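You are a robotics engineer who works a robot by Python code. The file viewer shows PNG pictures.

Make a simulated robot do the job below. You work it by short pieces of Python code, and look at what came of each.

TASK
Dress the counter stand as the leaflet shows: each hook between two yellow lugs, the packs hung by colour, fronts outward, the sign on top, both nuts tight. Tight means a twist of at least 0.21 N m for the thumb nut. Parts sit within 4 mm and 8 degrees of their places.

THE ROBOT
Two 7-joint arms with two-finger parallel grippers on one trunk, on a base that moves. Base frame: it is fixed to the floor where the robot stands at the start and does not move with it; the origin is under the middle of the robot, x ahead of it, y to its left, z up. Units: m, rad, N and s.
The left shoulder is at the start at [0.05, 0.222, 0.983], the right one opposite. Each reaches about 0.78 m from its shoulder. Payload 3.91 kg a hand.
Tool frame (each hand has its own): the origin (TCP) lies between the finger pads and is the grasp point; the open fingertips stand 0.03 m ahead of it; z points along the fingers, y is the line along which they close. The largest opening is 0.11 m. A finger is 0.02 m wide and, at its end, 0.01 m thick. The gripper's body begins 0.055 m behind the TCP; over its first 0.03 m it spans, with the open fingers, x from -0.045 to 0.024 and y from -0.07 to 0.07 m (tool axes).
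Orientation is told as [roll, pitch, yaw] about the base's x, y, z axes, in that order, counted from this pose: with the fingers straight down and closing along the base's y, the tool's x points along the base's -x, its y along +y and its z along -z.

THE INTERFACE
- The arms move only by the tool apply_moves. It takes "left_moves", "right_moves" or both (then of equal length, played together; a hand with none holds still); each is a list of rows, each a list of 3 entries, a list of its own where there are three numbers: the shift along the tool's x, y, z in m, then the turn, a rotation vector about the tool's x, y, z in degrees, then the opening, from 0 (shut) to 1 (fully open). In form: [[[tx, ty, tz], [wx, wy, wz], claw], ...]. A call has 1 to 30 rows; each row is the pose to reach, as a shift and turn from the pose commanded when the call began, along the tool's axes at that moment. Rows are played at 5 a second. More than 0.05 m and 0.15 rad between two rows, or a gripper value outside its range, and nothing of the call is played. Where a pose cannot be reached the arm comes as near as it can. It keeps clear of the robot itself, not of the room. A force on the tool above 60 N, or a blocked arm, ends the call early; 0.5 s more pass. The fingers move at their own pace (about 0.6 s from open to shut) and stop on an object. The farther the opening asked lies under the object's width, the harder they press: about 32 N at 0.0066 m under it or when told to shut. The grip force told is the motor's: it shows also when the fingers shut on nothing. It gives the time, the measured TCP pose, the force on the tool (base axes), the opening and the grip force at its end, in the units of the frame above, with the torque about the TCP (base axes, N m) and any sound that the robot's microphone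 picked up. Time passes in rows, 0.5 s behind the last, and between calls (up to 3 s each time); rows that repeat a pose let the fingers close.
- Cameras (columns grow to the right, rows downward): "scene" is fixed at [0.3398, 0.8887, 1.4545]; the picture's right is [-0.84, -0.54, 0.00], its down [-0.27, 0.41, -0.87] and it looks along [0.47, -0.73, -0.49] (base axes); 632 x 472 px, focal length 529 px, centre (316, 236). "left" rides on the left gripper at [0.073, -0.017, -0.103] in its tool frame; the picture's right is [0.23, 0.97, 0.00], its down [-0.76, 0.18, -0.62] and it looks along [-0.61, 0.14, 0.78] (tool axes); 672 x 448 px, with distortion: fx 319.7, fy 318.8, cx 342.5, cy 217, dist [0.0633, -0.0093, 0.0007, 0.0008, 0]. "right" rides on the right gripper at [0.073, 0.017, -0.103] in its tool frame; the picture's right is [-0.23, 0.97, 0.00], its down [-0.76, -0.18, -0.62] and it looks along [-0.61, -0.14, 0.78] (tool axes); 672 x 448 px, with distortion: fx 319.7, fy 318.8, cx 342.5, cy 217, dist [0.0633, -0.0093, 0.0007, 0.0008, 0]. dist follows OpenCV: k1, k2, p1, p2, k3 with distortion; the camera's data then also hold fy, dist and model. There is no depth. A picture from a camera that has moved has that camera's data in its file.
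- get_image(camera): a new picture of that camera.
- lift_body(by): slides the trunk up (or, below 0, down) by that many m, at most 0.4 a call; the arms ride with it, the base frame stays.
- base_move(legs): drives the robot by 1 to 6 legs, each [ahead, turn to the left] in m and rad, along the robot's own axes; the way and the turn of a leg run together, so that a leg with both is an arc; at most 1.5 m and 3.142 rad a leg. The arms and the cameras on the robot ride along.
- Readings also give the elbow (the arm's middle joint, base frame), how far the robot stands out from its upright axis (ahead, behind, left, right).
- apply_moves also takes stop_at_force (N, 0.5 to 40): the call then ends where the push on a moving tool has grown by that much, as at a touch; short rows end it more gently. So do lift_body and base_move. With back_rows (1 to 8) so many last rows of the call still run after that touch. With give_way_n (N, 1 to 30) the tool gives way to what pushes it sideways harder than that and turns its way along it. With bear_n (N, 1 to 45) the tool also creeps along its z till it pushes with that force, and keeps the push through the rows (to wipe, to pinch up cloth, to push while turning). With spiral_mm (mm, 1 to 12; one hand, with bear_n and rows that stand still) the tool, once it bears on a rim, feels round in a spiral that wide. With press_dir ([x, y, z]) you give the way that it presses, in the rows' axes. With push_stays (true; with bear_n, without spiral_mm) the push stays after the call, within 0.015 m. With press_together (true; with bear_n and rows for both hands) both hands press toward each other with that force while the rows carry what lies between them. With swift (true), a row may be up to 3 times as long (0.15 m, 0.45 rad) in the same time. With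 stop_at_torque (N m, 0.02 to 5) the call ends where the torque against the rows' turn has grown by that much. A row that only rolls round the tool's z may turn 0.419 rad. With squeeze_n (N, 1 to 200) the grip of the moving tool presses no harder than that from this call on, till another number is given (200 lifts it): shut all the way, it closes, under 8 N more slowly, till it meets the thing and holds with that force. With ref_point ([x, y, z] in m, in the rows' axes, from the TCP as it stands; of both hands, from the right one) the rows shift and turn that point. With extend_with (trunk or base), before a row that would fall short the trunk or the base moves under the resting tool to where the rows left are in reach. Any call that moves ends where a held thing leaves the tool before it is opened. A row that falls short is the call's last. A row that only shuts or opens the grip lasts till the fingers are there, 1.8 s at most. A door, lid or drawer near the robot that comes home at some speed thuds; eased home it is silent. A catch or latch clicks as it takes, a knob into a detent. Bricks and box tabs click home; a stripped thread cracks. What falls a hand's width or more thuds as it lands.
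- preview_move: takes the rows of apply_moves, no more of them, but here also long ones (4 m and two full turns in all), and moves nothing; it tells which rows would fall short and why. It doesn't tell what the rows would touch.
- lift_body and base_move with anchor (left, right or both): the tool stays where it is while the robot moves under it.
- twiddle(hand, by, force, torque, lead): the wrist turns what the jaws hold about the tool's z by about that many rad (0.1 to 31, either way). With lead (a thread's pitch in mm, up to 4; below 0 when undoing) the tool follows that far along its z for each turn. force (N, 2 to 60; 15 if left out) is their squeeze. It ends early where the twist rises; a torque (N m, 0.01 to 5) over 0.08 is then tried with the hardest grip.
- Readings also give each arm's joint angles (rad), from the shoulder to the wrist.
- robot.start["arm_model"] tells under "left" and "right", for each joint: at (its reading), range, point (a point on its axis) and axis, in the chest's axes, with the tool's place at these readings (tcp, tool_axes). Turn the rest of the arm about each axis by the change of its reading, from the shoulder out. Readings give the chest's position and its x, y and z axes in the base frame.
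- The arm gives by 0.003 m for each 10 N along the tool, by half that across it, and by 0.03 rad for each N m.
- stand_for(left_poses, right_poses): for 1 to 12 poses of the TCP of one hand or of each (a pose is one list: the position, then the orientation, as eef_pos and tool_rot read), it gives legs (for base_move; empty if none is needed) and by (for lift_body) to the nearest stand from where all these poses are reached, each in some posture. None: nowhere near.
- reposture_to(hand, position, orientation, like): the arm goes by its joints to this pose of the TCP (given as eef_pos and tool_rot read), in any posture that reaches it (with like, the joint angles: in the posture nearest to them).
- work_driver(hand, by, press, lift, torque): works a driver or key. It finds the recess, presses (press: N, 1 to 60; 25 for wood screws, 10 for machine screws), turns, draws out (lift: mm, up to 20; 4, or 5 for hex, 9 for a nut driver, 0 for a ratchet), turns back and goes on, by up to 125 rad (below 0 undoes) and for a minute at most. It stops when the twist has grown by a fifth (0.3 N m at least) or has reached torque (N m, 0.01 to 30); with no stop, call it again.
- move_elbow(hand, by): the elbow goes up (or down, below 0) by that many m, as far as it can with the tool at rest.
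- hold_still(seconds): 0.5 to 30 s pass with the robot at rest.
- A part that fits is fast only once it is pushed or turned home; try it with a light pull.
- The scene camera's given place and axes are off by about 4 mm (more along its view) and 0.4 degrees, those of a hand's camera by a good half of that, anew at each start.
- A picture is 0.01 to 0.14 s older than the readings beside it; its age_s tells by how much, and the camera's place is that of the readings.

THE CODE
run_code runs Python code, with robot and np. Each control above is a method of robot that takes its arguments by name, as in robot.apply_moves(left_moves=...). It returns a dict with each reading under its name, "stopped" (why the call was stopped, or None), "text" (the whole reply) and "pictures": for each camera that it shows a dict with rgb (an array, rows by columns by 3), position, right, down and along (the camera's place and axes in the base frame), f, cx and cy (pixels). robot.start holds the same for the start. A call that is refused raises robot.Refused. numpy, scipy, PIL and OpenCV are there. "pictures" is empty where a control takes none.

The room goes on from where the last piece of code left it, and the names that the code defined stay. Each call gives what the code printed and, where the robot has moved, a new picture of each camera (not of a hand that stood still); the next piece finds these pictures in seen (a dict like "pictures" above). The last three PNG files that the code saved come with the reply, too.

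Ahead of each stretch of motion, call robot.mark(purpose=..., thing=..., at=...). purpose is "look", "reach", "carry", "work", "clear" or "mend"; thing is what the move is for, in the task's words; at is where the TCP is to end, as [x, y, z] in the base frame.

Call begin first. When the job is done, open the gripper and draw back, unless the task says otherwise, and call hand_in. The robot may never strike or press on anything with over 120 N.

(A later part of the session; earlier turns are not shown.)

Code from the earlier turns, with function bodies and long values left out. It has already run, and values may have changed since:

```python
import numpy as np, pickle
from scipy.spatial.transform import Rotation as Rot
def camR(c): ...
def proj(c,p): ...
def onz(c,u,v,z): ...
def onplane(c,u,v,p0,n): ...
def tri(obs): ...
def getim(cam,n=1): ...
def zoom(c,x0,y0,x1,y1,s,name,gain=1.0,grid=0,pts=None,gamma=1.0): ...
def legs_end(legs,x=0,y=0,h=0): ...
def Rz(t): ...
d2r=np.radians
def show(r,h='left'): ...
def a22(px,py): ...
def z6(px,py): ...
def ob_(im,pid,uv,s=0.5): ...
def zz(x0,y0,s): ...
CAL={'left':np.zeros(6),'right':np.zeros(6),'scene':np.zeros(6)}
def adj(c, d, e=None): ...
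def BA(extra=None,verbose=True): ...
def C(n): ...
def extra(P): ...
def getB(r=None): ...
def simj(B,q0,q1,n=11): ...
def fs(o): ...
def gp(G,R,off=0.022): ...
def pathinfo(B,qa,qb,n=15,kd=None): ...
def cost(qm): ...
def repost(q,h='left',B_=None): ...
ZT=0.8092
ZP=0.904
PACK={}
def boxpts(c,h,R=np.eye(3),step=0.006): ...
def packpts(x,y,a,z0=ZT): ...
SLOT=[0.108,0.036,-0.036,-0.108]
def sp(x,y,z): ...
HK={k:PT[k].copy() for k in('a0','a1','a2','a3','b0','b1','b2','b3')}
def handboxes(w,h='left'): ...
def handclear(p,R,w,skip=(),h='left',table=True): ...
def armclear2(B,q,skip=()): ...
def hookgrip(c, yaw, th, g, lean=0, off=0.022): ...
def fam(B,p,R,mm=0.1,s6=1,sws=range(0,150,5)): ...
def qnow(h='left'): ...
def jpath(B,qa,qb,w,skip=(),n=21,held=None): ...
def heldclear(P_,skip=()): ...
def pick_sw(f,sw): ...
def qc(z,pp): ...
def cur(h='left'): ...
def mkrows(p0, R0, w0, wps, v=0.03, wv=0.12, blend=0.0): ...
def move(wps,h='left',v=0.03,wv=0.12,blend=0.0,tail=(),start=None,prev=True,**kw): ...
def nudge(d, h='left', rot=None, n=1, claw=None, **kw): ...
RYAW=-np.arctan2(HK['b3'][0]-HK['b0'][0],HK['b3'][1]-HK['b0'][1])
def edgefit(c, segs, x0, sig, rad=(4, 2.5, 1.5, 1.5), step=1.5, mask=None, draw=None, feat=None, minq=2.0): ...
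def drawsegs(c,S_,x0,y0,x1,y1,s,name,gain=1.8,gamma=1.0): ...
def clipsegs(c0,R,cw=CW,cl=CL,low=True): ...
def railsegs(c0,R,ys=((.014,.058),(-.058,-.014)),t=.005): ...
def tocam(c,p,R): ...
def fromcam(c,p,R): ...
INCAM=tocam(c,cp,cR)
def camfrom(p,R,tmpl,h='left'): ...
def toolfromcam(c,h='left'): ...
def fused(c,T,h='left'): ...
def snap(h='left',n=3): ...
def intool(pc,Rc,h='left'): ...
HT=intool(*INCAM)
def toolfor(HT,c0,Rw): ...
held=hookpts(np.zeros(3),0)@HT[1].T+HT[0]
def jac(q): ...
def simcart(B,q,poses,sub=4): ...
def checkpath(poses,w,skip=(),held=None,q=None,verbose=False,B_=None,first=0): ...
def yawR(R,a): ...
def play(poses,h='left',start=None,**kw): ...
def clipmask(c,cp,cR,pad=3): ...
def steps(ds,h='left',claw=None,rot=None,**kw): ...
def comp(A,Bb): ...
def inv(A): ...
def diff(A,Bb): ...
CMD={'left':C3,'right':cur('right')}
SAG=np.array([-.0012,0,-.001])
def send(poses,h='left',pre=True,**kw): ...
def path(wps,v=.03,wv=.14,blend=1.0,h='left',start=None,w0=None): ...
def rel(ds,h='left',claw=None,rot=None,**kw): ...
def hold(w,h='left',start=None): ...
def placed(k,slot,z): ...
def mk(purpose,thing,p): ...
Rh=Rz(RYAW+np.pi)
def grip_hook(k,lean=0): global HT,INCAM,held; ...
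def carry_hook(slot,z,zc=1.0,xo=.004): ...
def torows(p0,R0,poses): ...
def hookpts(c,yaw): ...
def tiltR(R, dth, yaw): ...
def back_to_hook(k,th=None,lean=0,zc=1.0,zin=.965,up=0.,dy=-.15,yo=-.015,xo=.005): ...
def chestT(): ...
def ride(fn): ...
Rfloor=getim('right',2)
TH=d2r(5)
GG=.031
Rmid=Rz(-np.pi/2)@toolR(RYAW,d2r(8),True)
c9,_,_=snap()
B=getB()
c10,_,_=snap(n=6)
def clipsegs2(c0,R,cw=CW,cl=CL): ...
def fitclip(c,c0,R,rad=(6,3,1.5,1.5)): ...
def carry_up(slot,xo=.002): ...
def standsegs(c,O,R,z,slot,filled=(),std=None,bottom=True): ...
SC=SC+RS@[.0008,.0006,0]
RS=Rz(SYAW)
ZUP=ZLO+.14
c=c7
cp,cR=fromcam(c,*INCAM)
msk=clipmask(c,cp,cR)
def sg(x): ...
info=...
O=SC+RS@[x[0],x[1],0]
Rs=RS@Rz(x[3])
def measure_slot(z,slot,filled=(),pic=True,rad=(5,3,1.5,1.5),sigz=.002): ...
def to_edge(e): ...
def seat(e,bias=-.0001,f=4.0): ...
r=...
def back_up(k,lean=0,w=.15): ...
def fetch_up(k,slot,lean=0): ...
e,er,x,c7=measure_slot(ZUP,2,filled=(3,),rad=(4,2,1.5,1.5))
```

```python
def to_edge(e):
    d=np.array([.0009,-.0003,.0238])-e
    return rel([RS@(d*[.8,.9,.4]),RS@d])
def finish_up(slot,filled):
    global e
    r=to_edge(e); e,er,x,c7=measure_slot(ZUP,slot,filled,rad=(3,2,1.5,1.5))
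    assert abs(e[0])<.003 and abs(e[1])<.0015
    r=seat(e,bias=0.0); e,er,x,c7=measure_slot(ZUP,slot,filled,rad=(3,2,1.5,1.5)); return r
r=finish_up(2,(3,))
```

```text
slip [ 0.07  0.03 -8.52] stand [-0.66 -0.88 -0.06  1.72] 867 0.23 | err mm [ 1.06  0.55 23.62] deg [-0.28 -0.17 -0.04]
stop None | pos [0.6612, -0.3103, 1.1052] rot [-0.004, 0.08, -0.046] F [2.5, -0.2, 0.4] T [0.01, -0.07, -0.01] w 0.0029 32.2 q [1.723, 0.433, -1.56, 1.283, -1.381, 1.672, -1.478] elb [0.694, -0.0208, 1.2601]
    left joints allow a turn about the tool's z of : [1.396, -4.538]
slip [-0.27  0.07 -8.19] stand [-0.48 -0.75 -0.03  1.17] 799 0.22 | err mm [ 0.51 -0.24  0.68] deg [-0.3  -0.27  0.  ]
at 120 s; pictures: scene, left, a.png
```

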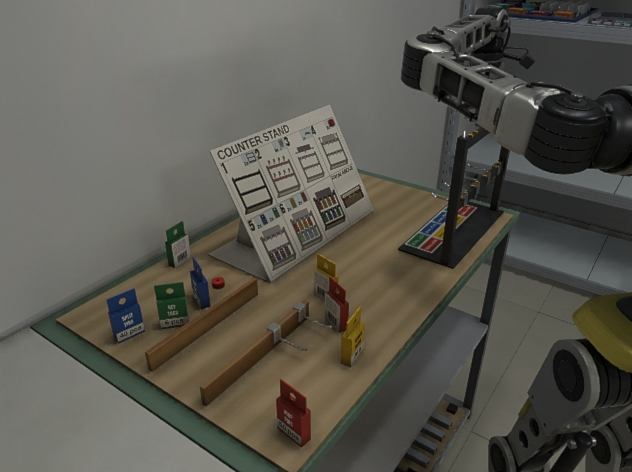

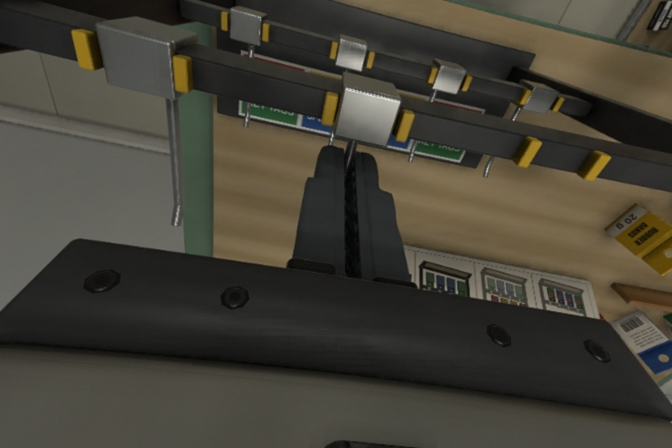

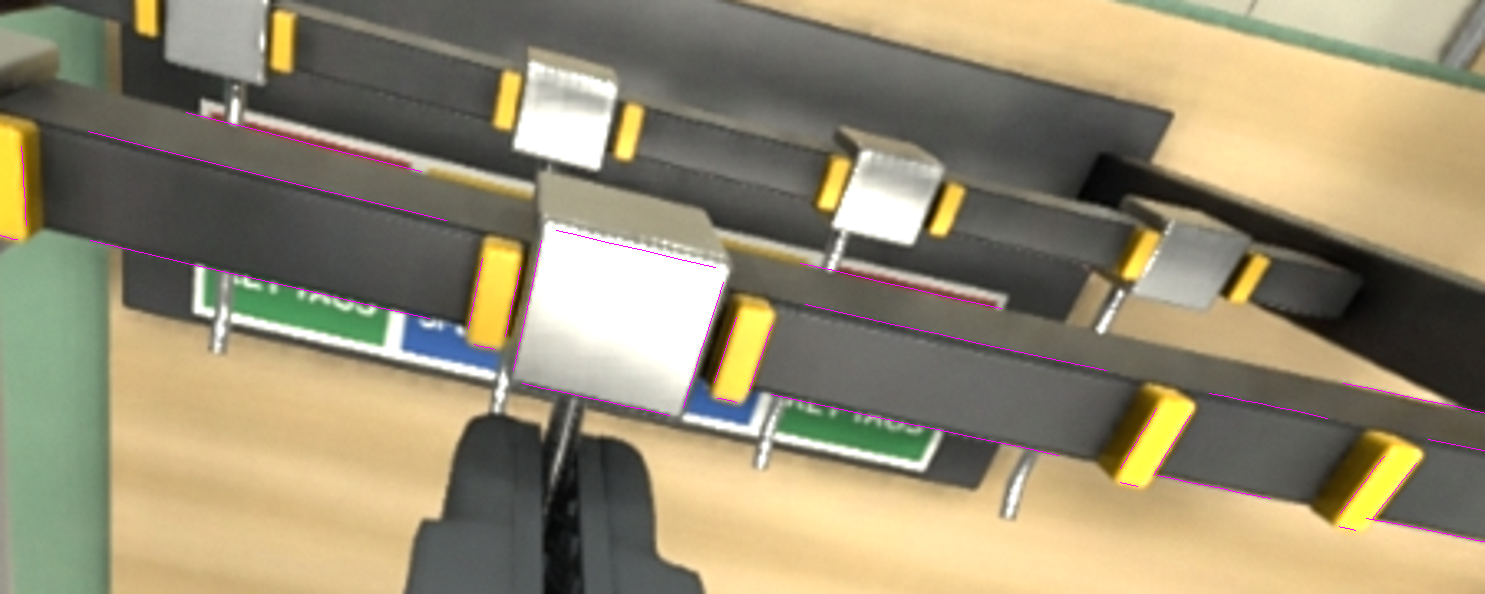

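```python
def finish_up(slot,filled):
    global e
    r=to_edge(e); e,er,x,c7=measure_slot(ZUP,slot,filled,rad=(3,2,1.5,1.5))
    assert abs(e[0])<.003 and abs(e[1])<.0015
    r=seat(e,bias=0.0003); e,er,x,c7=measure_slot(ZUP,slot,filled,rad=(3,2,1.5,1.5)); return r
placed('a2',2,ZUP)
fetch_up('a1',1)
e,er,x,c7=measure_slot(ZUP,1,filled=(2,3),rad=(4,2,1.5,1.5))
assert np.linalg.norm(e[:2])<.006
r=finish_up(1,(2,3))
```

```text
rows 29 hand (0.0151, 'raila', 'tip+', 28) arm (0.1166, 'Py2', 'fore', 28) held (9,) margin 0.25 end sw 83
stop None | pos [0.7612, 0.3149, 0.8551] rot [0.005, 0.086, 3.093] F [0.1, -0.3, 0.3] T [-0.02, 0.01, 0.03] w 0.017 0.0 q [1.909, 2.32, -2.199, 1.716, -1.89, 1.161, 0.323] elb [0.4839, 0.3943, 1.1401]
    left joints allow a turn about the tool's z of : [3.316, -2.793]
clip in tool [ 0.0313 -0.0016  0.0238] {'n': 174, 'rms': 0.17, 'per': [(0, 49, -0.0), (1, 45, -0.01), (2, 40, 0.0), (3, 40, -0.02)]}
grip 0.0031 31.6 [0.5, -0.6, 0.7]
clip fit [ 0.7  -0.1   1.25  9.36  7.84] {'n': 173, 'rms': 0.12, 'per': [(0, 49, 0.01), (1, 45, -0.01), (2, 39, 0.01), (3, 40, 0.0)]} in tool [0.0335 0.     0.0045]
rows 27 hand (0.0199, 'frame', 'tip-', 26) arm (0.1377, 'frame', 'fore', 26) held (0.005, 'frame', 26) margin 0.23 end sw 90
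(0.1392, 'frame', 'fore')
stop None | pos [0.6659, -0.2395, 1.1331] rot [0.002, 0.086, -0.047] F [-0.1, 0.9, -0.1] T [0.03, 0.0, -0.03] w 0.0031 32.0 q [1.775, 0.658, -1.518, 1.553, -1.325, 1.74, -1.414] elb [0.7147, 0.0386, 1.2688]
    left joints allow a turn about the tool's z of : [1.571, -4.538]
slip [-0.3   0.02 -4.62] stand [-1.57  1.17  0.63 -1.5 ] 639 0.28 | err mm [ 3.23 -2.01 27.78] deg [-0.12 -0.02  0.1 ]
slip [-0.29  0.03 -5.57] stand [ 0.08 -0.92  0.74  0.37] 670 0.29 | err mm [ 0.52  1.39 23.85] deg [-0.12 -0.07  0.15]
stop None | pos [0.665, -0.2374, 1.1069] rot [0.002, 0.086, -0.043] F [0.7, -0.9, 0.3] T [0.0, -0.05, 0.0] w 0.0031 32.0 q [1.73, 0.677, -1.532, 1.597, -1.358, 1.693, -1.4] elb [0.7189, 0.0446, 1.254]
    left joints allow a turn about the tool's z of : [1.571, -4.538]
slip [-0.24  0.03 -6.29] stand [-0.9   0.81 -0.15  1.03] 688 0.33 | err mm [ 0.77 -0.08  2.96] deg [-0.15 -0.02  0.12]
at 135 s; pictures: scene, left, a.png
```

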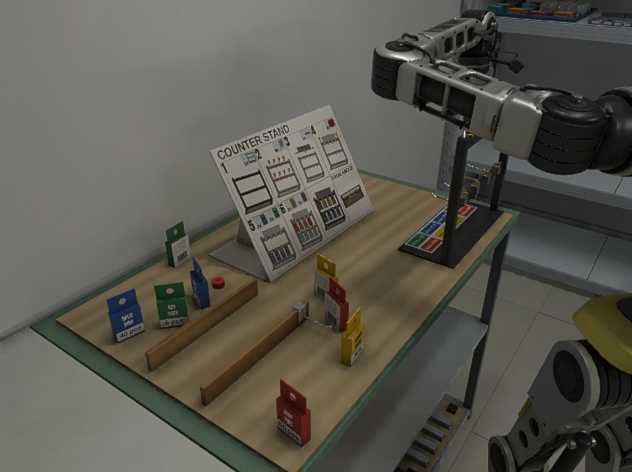

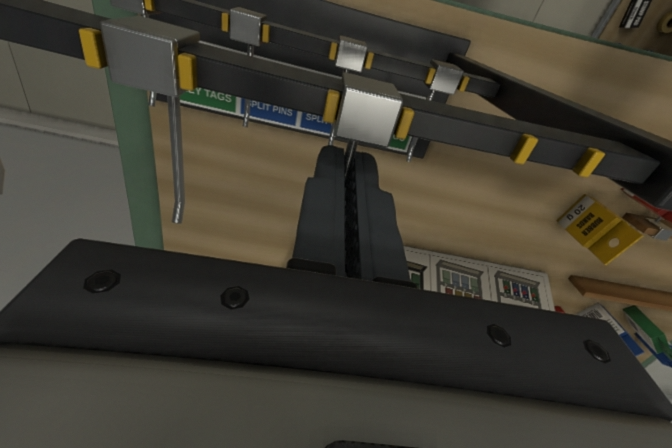

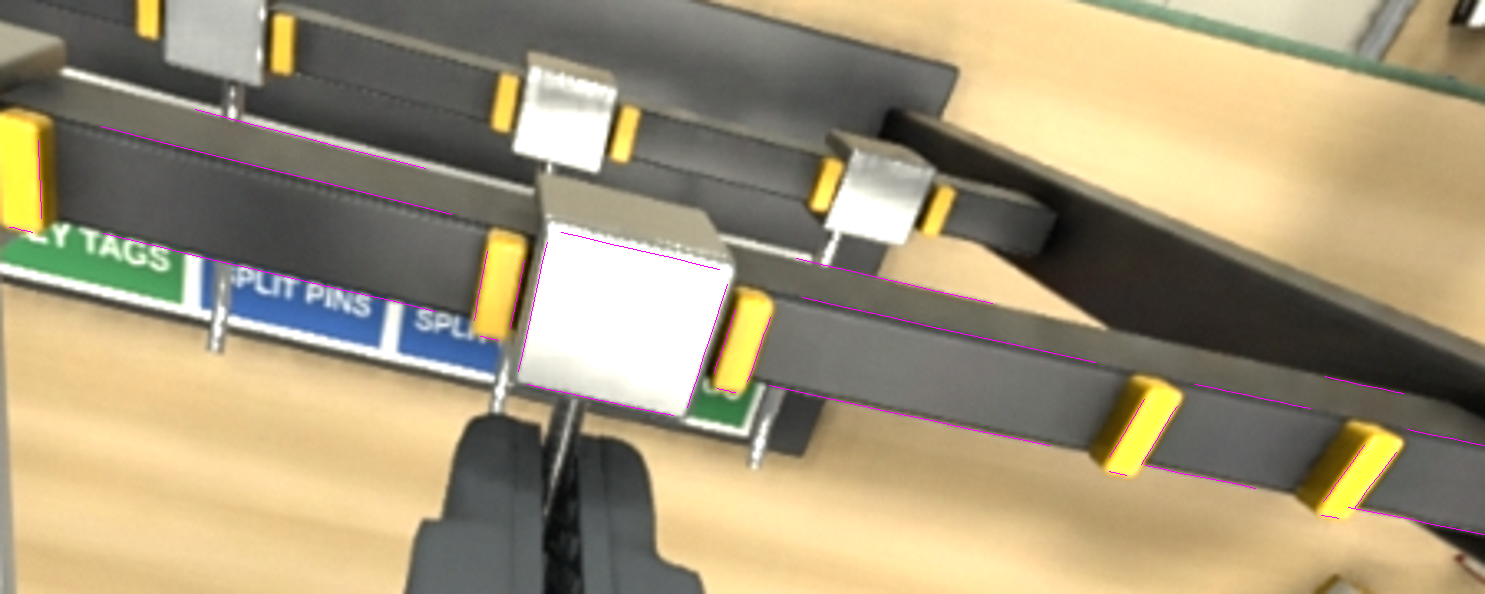

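```python
r=rel([[0,0,-.0012],[0,0,-.0024]],stop_at_force=4); show(r)
e,er,x,c7=measure_slot(ZUP,1,filled=(2,3),rad=(3,2,1.5,1.5),pic=False)
placed('a1',1,ZUP)
# refine the red pack from the close picture c10
zoom(c10,480,215,672,310,7,'a.png',2.0,10,proj(c10,np.array([np.array([PACK[k][0],PACK[k][1],0])+Rz(PACK[k][2])@v for k in('y1','r2') for v in([0,.026,ZP],[0,-.026,ZP],[.0095,.026,ZT],[.0095,-.026,ZT],[0,0,.8882])])))
HK['a0'][:2]=[.7912,.2385]
for g_,lean in((.031,12),(.028,12),(.028,16)):
    p,R=hookgrip(HK['a0'],RYAW+np.pi,TH,g_,d2r(lean)); print(g_,lean,handclear(p,R,.0155,['Ha0'],table=False),handclear(p,R,.0155,['Ha0']))
```

```text
stop None | pos [0.6654, -0.2388, 1.1056] rot [0.004, 0.086, -0.043] F [0.2, -0.1, -0.2] T [-0.03, -0.02, 0.02] w 0.0031 32.4 q [1.751, 0.677, -1.564, 1.595, -1.342, 1.676, -1.405] elb [0.7171, 0.043, 1.2593]
    left joints allow a turn about the tool's z of : [1.571, -4.712]
slip [-0.3   0.02 -5.49] stand [-0.87 -0.12  0.48  0.58] 688 0.24 | err mm [ 0.77  0.34 -0.02] deg [-0.07 -0.03  0.13]
0.031 12 (0.0123, 'Pr2', 'fin+') (0.0116, 'table', 'tip-')
0.028 12 (0.0128, 'raila', 'tip+') (0.0116, 'table', 'tip-')
0.028 16 (0.0127, 'raila', 'tip-') (0.0106, 'table', 'tip-')
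at 136 s; pictures: scene, a.png
```

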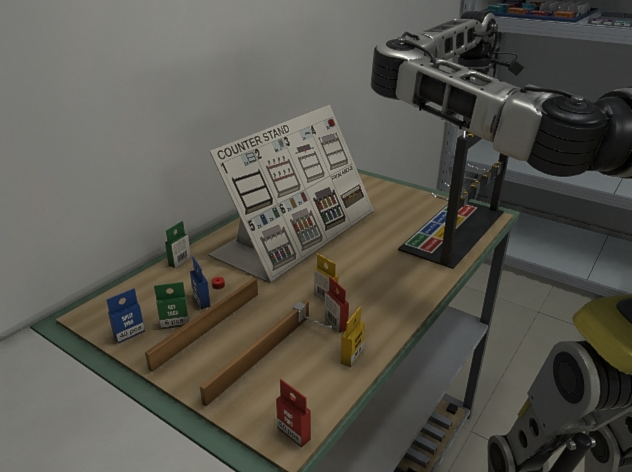

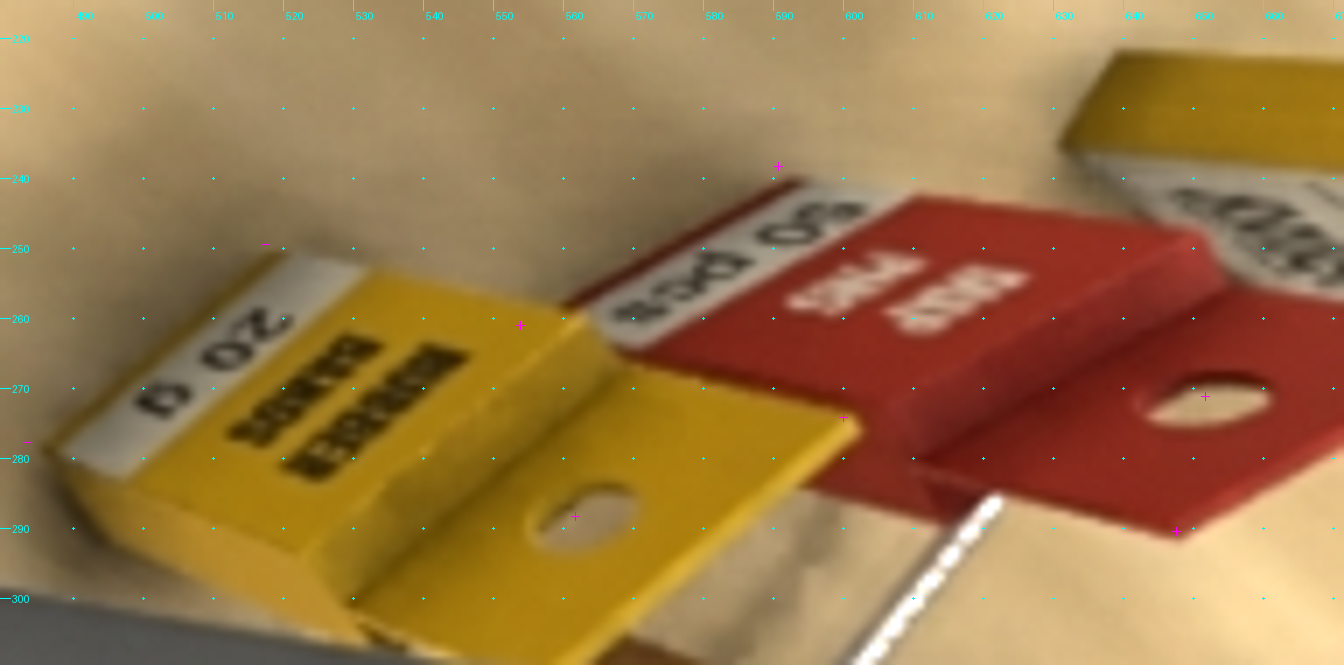

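```python
GG=.029
def back_up(k,lean=0,w=.14):
    p0,R0=CMD['left']; p,R=hookgrip(HK[k],RYAW+np.pi,TH,GG,d2r(lean)); p=p-SAG*[.5,0,1]
    wps=[(p0+[.004,0,.03],R0,w),(p0+[.07,.05,.045],Rz(.3)@R0,w),(np.array([.81,.04,1.09]),Rmid,w),(p+[.02,.02,.13],Rz(-.15)@R,w),(p+[.004,.01,.05],R,w),(p,R,w)]
    return hold(w)+path(wps,[.02,.04,.045,.04,.03,.014],w0=w)
poses=back_up('a0',14); qs=checkpath(poses,.0155,['Ha0'],first=3)
mk('reach','hook',poses[-1][0]); r=send(poses); show(r)
c,p_,R_=snap(); cp,cR,x,info,Sg=fitclip(c,HK['a0'],Rh); t_=R_.T@(cp-[0,0,.0195]-p_); print('clip in tool',t_,info)
assert abs(t_[1])<.004 and abs(t_[0]-.029)<.004
c,Sg=grip_hook('a0')
drawsegs(c,Sg,200,30,600,260,3.5,'a.png')
def carry_up(slot,xo=.001):
    p0,R0=CMD['left']; pp,Rp=toolfor(HT,sp(xo,SLOT[slot]+.001,ZUP+.003+.032),RS); pp=pp-SAG
    wps=[(p0+[0,0,.04],R0,0),(np.array([p0[0]+.02,p0[1]+.005,1.0]),Rz(-.2)@R0,0),(np.array([.80,.06,1.11]),Rmid,0),(pp+[.04,.03,.02],Rz(.25)@Rp,0),(pp,Rp,0)]
    return path(wps,[.013,.04,.045,.045,.02])
poses=carry_up(0); qs=checkpath(poses,.003,['Ha0'],held,first=0,verbose=False); qs=checkpath(poses,.003,['Ha0','raila'],held,first=0); print(np.round(qs[-1],2))
```

```text
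rows 31 hand (0.0112, 'raila', 'tip-', 28) arm (0.1087, 'Py2', 'fore', 30) held (9,) margin 0.24 end sw 83
stop None | pos [0.7607, 0.2465, 0.8531] rot [0.248, 0.081, 3.111] F [-0.4, -0.4, -0.4] T [0.01, 0.03, -0.01] w 0.0149 0.0 q [1.883, 2.255, -2.257, 1.745, -1.635, 1.018, 0.316] elb [0.4987, 0.3937, 1.1516]
    left joints allow a turn about the tool's z of : [3.316, -2.618]
clip in tool [ 0.0297 -0.0012  0.0228] {'n': 160, 'rms': 0.17, 'per': [(0, 44, 0.02), (1, 41, -0.02), (2, 37, 0.03), (3, 38, 0.0)]}
grip 0.003 32.3 [0.3, 0.7, -0.2]
clip fit [ -0.18  -0.63 -10.14   9.4    7.71] {'n': 160, 'rms': 0.16, 'per': [(0, 44, 0.03), (1, 41, -0.03), (2, 37, -0.0), (3, 38, 0.01)]} in tool [0.0313 0.0044 0.0042]
rows 28 hand (0.0131, 'raila', 'tip-', 0) arm (0.1203, 'Py2', 'fore', 0) held (0.0019, 'raila', 0) margin 0.00 end sw 91
rows 28 hand (0.0168, 'frame', 'tip-', 27) arm (0.1203, 'Py2', 'fore', 0) held (0.0048, 'frame', 27) margin 0.00 end sw 91
[ 1.77  0.74 -1.52  1.66 -1.27  1.97 -1.35]
at 144 s; pictures: scene, left, a.png
```

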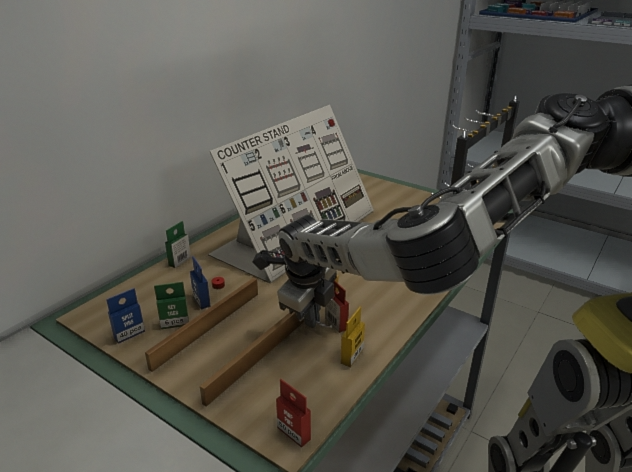

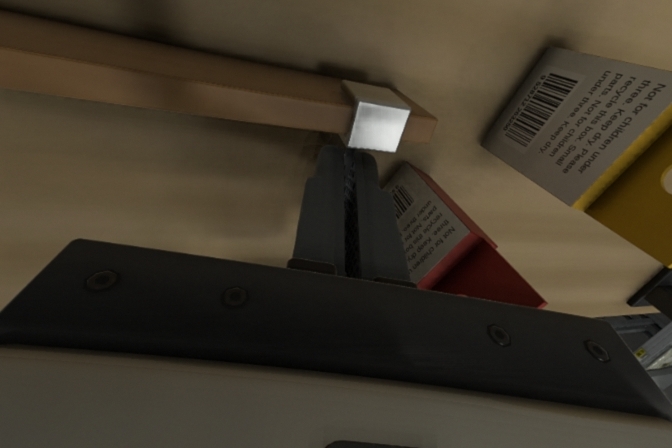

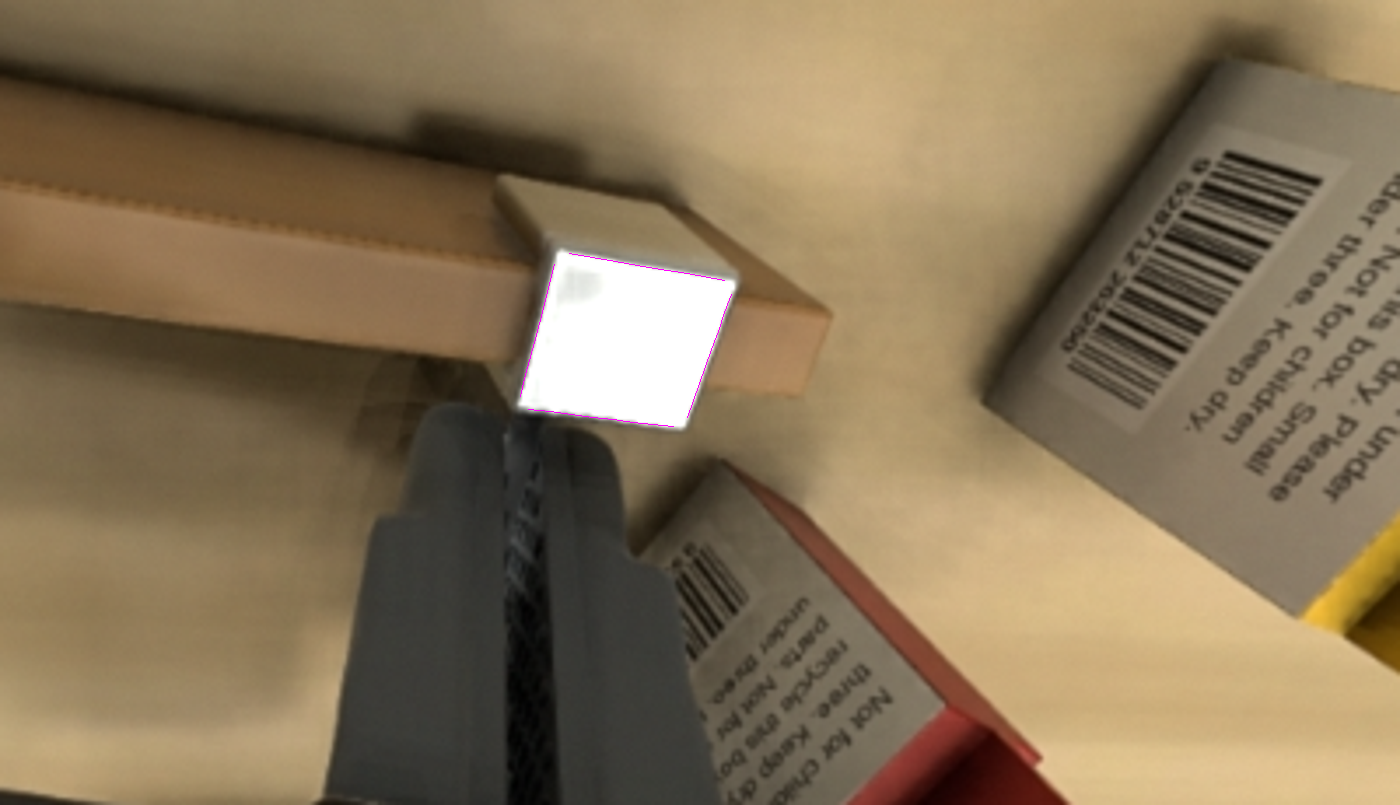

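```python
mk('carry','hook',poses[-1][0]-[0.001,0,.032]); r=send(poses); show(r)
e,er,x,c7=measure_slot(ZUP,0,filled=(1,2,3),rad=(4,2,1.5,1.5))
```

```text
stop None | pos [0.6674, -0.1692, 1.1345] rot [0.243, 0.085, -0.013] F [0.5, 0.0, -0.4] T [-0.02, 0.0, 0.0] w 0.003 31.6 q [1.955, 0.737, -1.768, 1.662, -1.159, 1.838, -1.398] elb [0.7119, 0.069, 1.3018]
    left joints allow a turn about the tool's z of : [1.571, -4.712]
slip [ 0.04 -0.03 -3.21] stand [-1.   -0.35  0.86 -1.24] 346 0.56 | err mm [ 2.46  1.84 30.48] deg [-0.28  0.21  0.31]
at 150 s; pictures: scene, left, a.png
```

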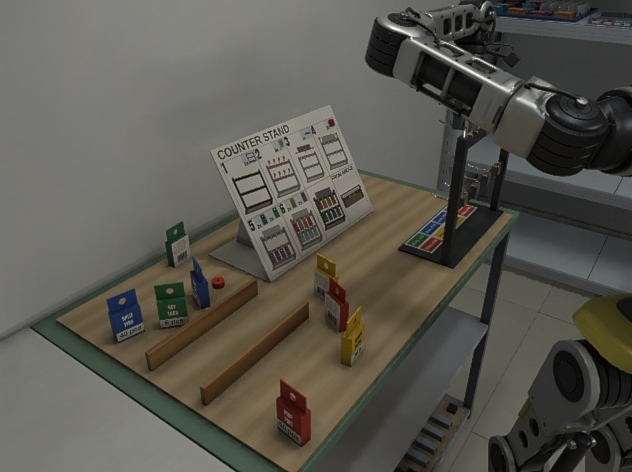

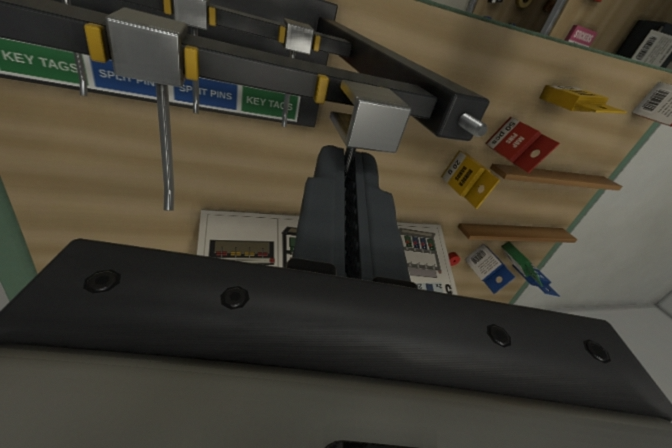

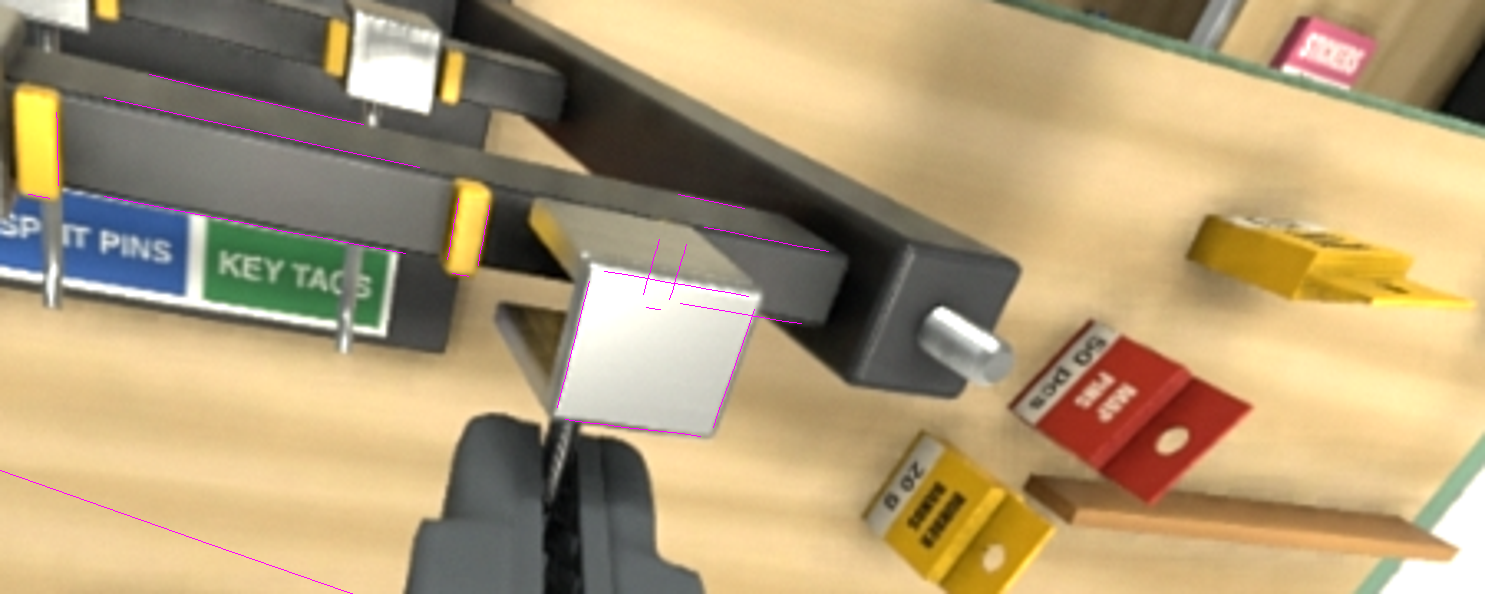

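```python
_ss=standsegs
def standsegs(c,O,R,z,slot,filled=(),std=None,bottom=True):
    return _ss(c,O,R,z,slot,filled,std,bottom)
_proj0=proj
def proj(c,p):
    p=np.atleast_2d(np.array(p,float)); q=(p-c['position'])@camR(c).T
    o=np.atleast_2d(_proj0(c,p))
    if c.get('dist') is not None:
        bad=(q[:,2]<=0)|(np.hypot(q[:,0],q[:,1])>1.9*q[:,2])
        o[bad]=np.array([c['cx'],c['cy']])+q[bad,:2]/np.hypot(q[bad,0],q[bad,1])[:,None]*700
    return o[0] if len(o)==1 else o
d=np.array([.0012,.0004,.0238])-e; r=rel([RS@(d*[.8,.9,.4]),RS@d]); show(r)
e,er,x,c7=measure_slot(ZUP,0,filled=(1,2,3),rad=(3,2,1.5,1.5))
```

```text
stop None | pos [0.666, -0.1715, 1.1266] rot [0.243, 0.085, -0.013] F [0.5, -0.7, -0.4] T [0.04, 0.01, 0.02] w 0.003 32.1 q [1.941, 0.733, -1.772, 1.667, -1.166, 1.824, -1.395] elb [0.7125, 0.069, 1.2987]
    left joints allow a turn about the tool's z of : [1.571, -4.712]
slip [ 0.   -0.02 -4.64] stand [-0.51 -0.82 -0.71 -0.31] 311 0.43 | err mm [ 1.2  -0.03 24.39] deg [-0.25  0.19  0.28]
at 151 s; pictures: scene, left, a.png
```

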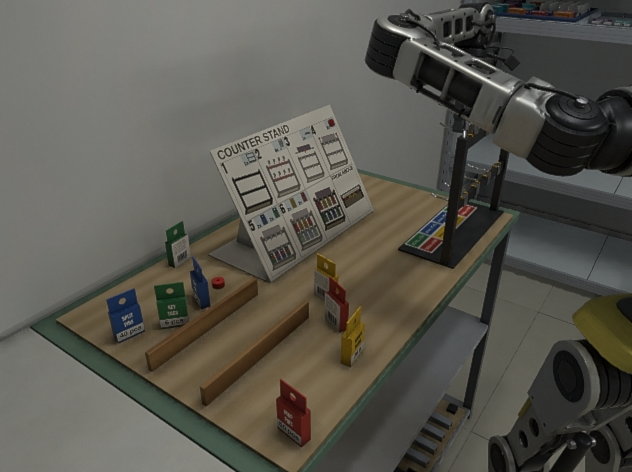

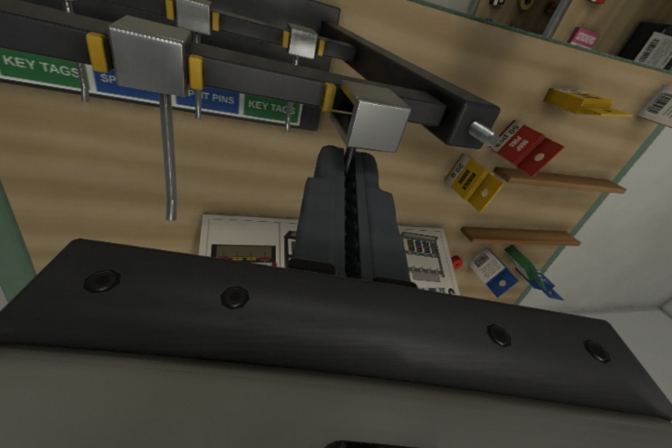

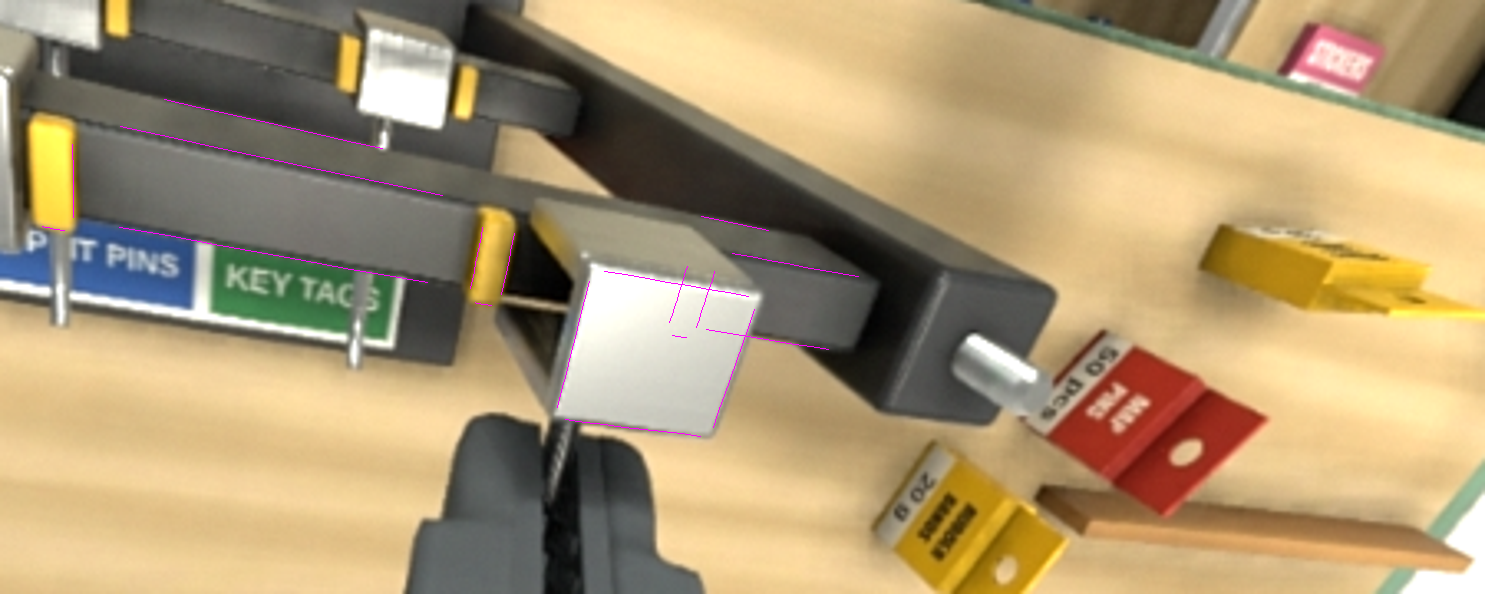

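```python
r=seat(e,bias=0.0004); e,er,x,c7=measure_slot(ZUP,0,filled=(1,2,3),rad=(3,2,1.5,1.5))
```

```text
stop None | pos [0.6657, -0.1705, 1.1056] rot [0.243, 0.085, -0.013] F [0.3, -0.2, 0.3] T [-0.02, -0.01, -0.01] w 0.003 31.9 q [1.899, 0.74, -1.784, 1.691, -1.203, 1.78, -1.388] elb [0.7186, 0.0682, 1.2877]
    left joints allow a turn about the tool's z of : [1.571, -4.538]
slip [-0.3   0.13  1.25] stand [-0.84 -0.44  1.12  0.59] 343 0.34 | err mm [ 0.76 -0.12  0.83] deg [-0.26  0.24  0.21]
at 153 s; pictures: scene, left, a.png
```

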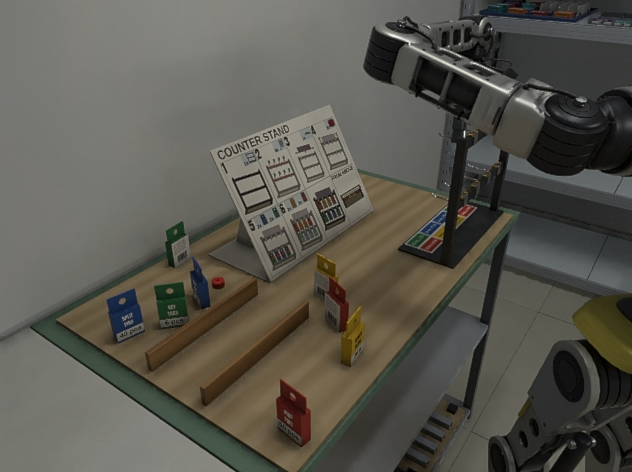

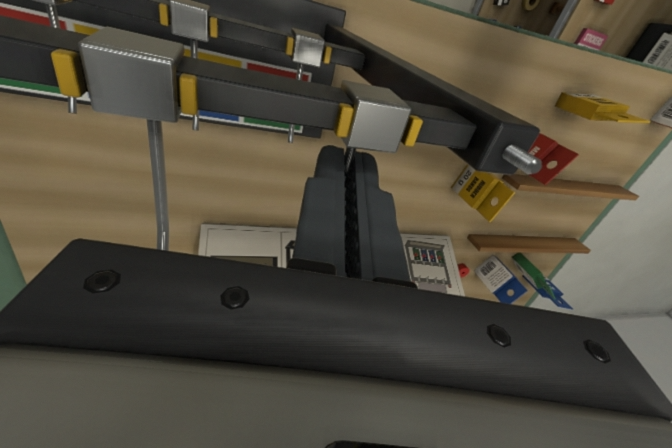

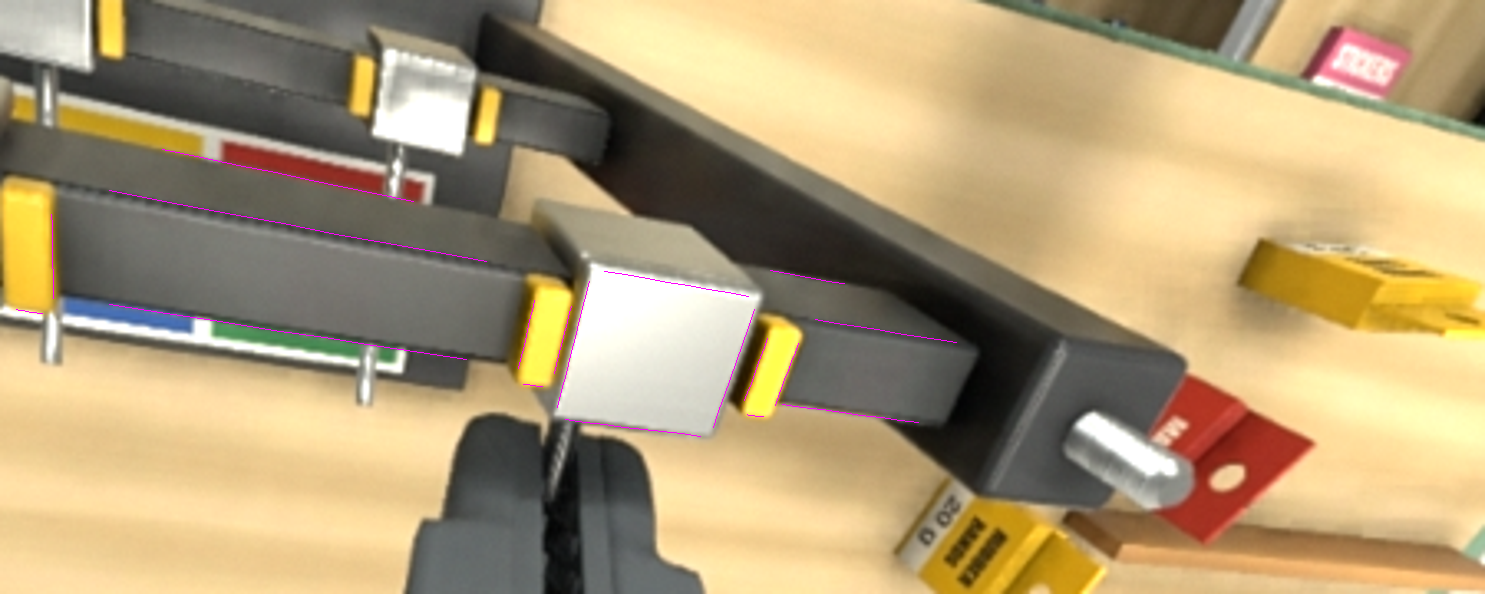

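```python
placed('a0',0,ZUP); cL_stud=c7
Rf=adj(Rfloor,CAL['right']); R2c=C('R2'); R3c=adj(getim('right',3),CAL['right'])
zoom(Rf,60,0,672,300,2.4,'a.png',1.8,20); zoom(R2c,0,0,520,290,2.8,'b.png',1.8,20); zoom(R3c,0,0,520,290,2.8,'c.png',1.8,20)
```

```text
at 153 s; pictures: a.png, b.png, c.png
```

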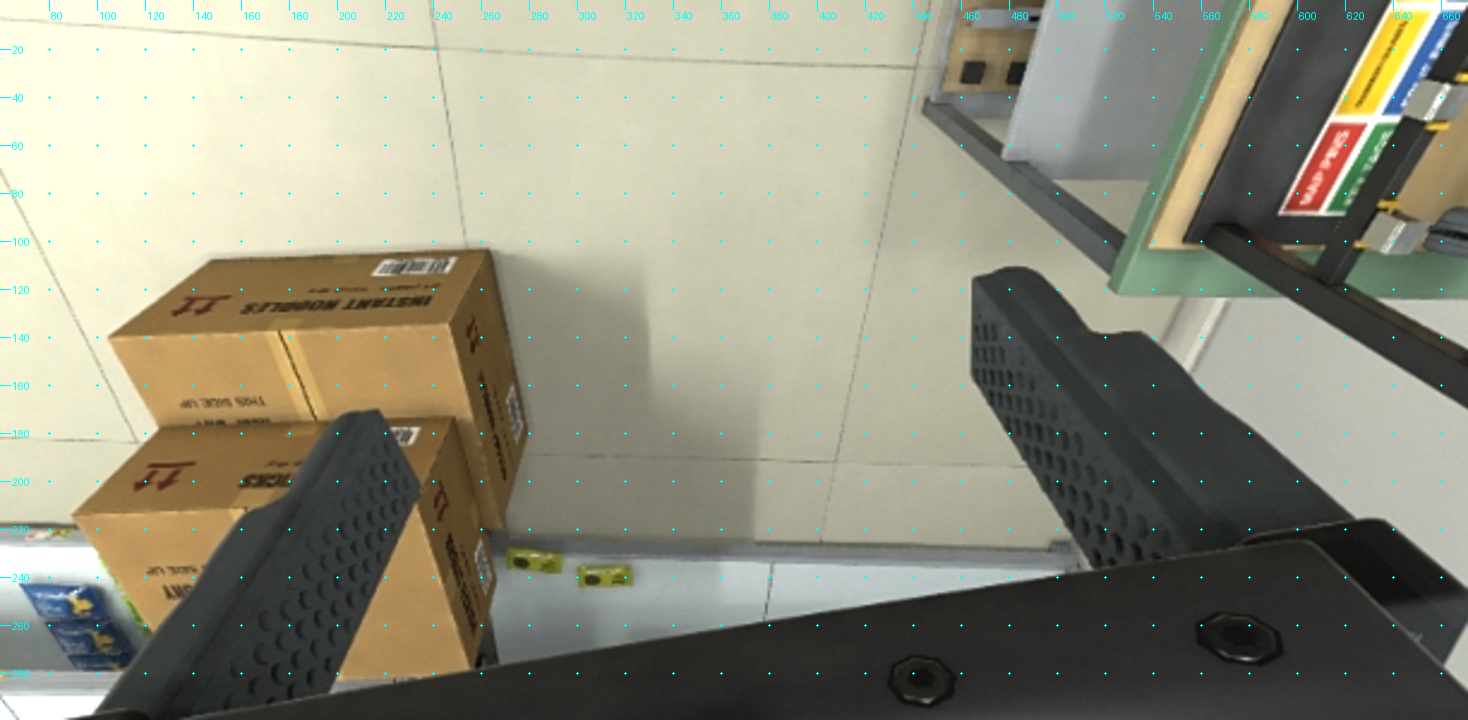

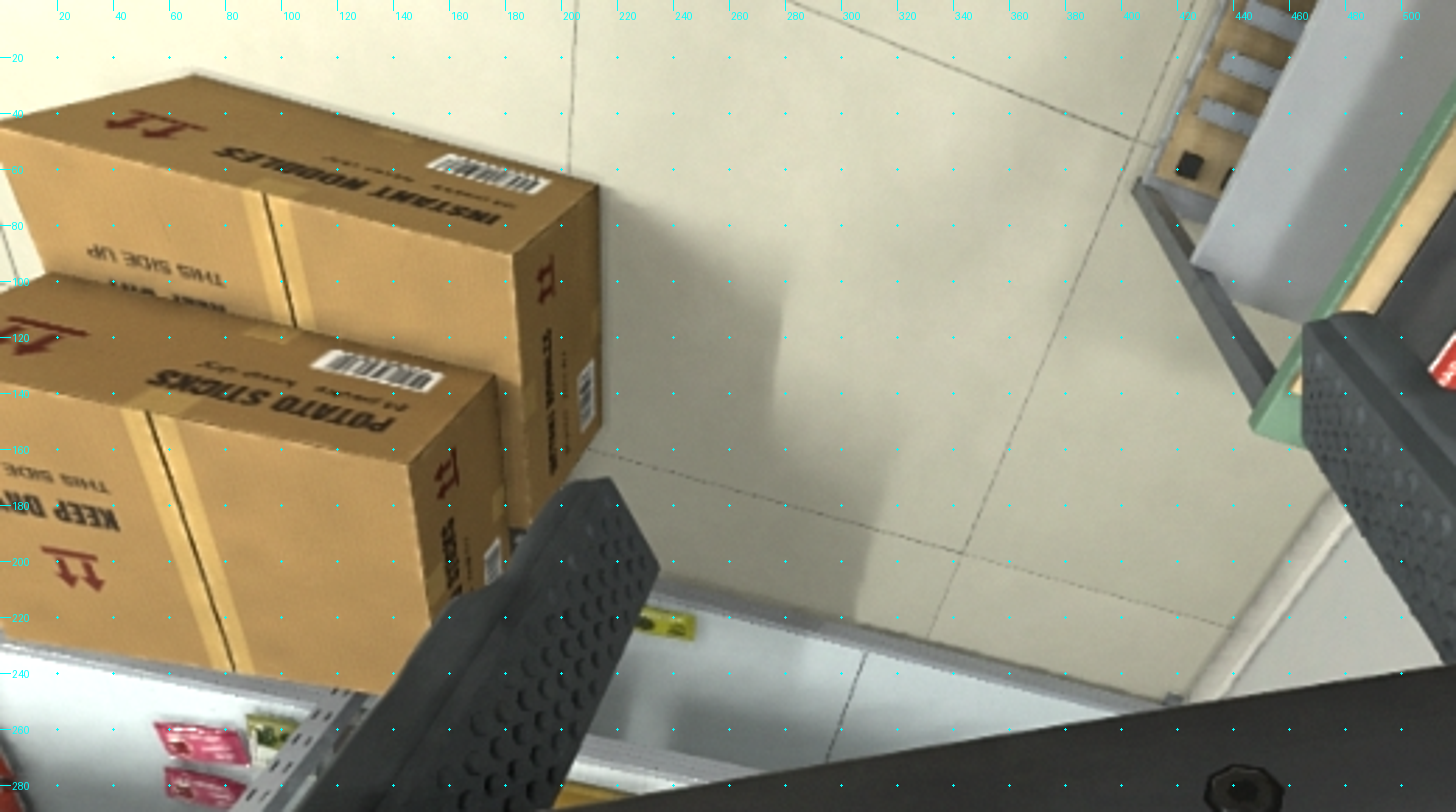

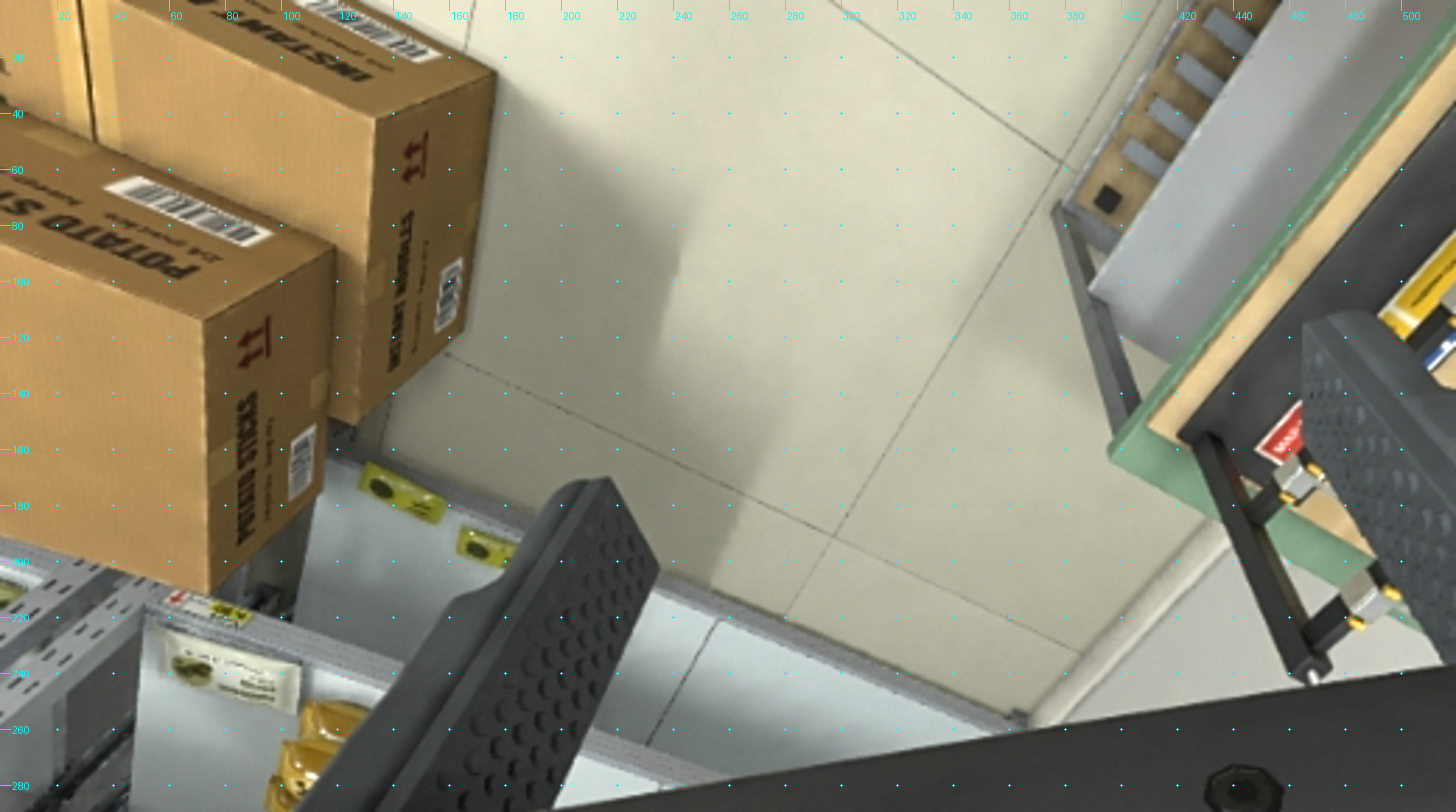

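```python
f1=zz(60,0,2.4); f2=zz(0,0,2.8)
for n,p_ in dict(box=(490,250),box2=(528,440),leg=(923,110),shelf=(760,545),shelfc=(1065,542),wall=(1180,300)).items(): print(n,onz(Rf,*f1(*p_),0))
for n,p_ in dict(box=(598,186),box2=(602,425),leg=(1133,193),wall=(1330,492),wall2=(1190,692),shelfc=(1172,696)).items(): print(n,onz(R2c,*f2(*p_),0))
print('table corner',tri([(Rf,*f1(1117,293)),(R3c,*f2(1111,462)),(C('R1'),*zz(150,70,6)(246,182))]))
print('far right corner',onz(C('L2'),*a22(1005,584),0.803))
# robot's own legs seen from the hand camera c9 / scene at heading 0
print('wheel',[onz(c9,*a22(975,15),z_) for z_ in(.1,)])
for pose in ([1.125,-0.2,0.87,0,0,np.pi/2],[1.125,-0.24,0.87,0,0,np.pi/2],[1.125,-0.1,0.87,0,0,np.pi/2],[0.9,-0.1,0.87,0,0,np.pi/2]):
    r=robot.stand_for(right_poses=[pose]); print(pose, r['by'], None if r['legs'] is None else legs_end(r['legs'],*getB()[:3]))
r=robot.stand_for(right_poses=[[1.125,-0.22,0.87,0,0,np.pi/2],[.628,-.25,1.17,0,0,-np.pi/2],[1.012,-.356,.85,0,0,np.pi/2],[.62,-.432,1.14,0,0,np.pi/2]]); print(r['by'], None if r['legs'] is None else legs_end(r['legs'],*getB()[:3]))
# studs
zq=zz(180,20,3.3)
print('studL top',RS.T@(onplane(c7,*zq(1165,478),sp(0,0,0),RS[:,0])-SC),'foot',RS.T@(onplane(c7,*zq(1088,438),sp(0,0,0),RS[:,0])-SC))
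zoom(c7,460,110,560,200,12,'a.png',2.2,10)
```

```text
box [-0.2155 -0.7205  0.    ]
box2 [-0.2018 -1.1572  0.    ]
leg [ 0.5788 -0.4913  0.    ]
shelf [ 0.3541 -1.4854  0.    ]
shelfc [ 1.1261 -1.4844  0.    ]
wall [ 1.1557 -0.8469 -0.    ]
box [-0.2158 -0.7186  0.    ]
box2 [-0.1969 -1.1337  0.    ]
leg [ 0.5808 -0.4924  0.    ]
wall [ 1.163 -0.887  0.   ]
wall2 [ 1.1392 -1.455   0.    ]
shelfc [ 1.1048 -1.4786  0.    ]
table corner (array([ 0.5671, -0.4943,  0.7963]), [array([ 0.3, -0.1]), array([-0.3, -0.6]), array([-0.2,  0.5])])
far right corner [ 1.1818 -0.5161  0.803 ]
wheel [array([ 0.0465, -0.0122,  0.1   ])]
[1.125, -0.2, 0.87, 0, 0, 1.5707963267948966] None None
[1.125, -0.24, 0.87, 0, 0, 1.5707963267948966] None None
[1.125, -0.1, 0.87, 0, 0, 1.5707963267948966] None None
[0.9, -0.1, 0.87, 0, 0, 1.5707963267948966] 0.0 [ 0.2869  0.05   41.6471]
None None
studL top [0.     0.1636 1.1199] foot [-0.      0.1612  1.11  ]
at 153 s; pictures: scene, a.png
```

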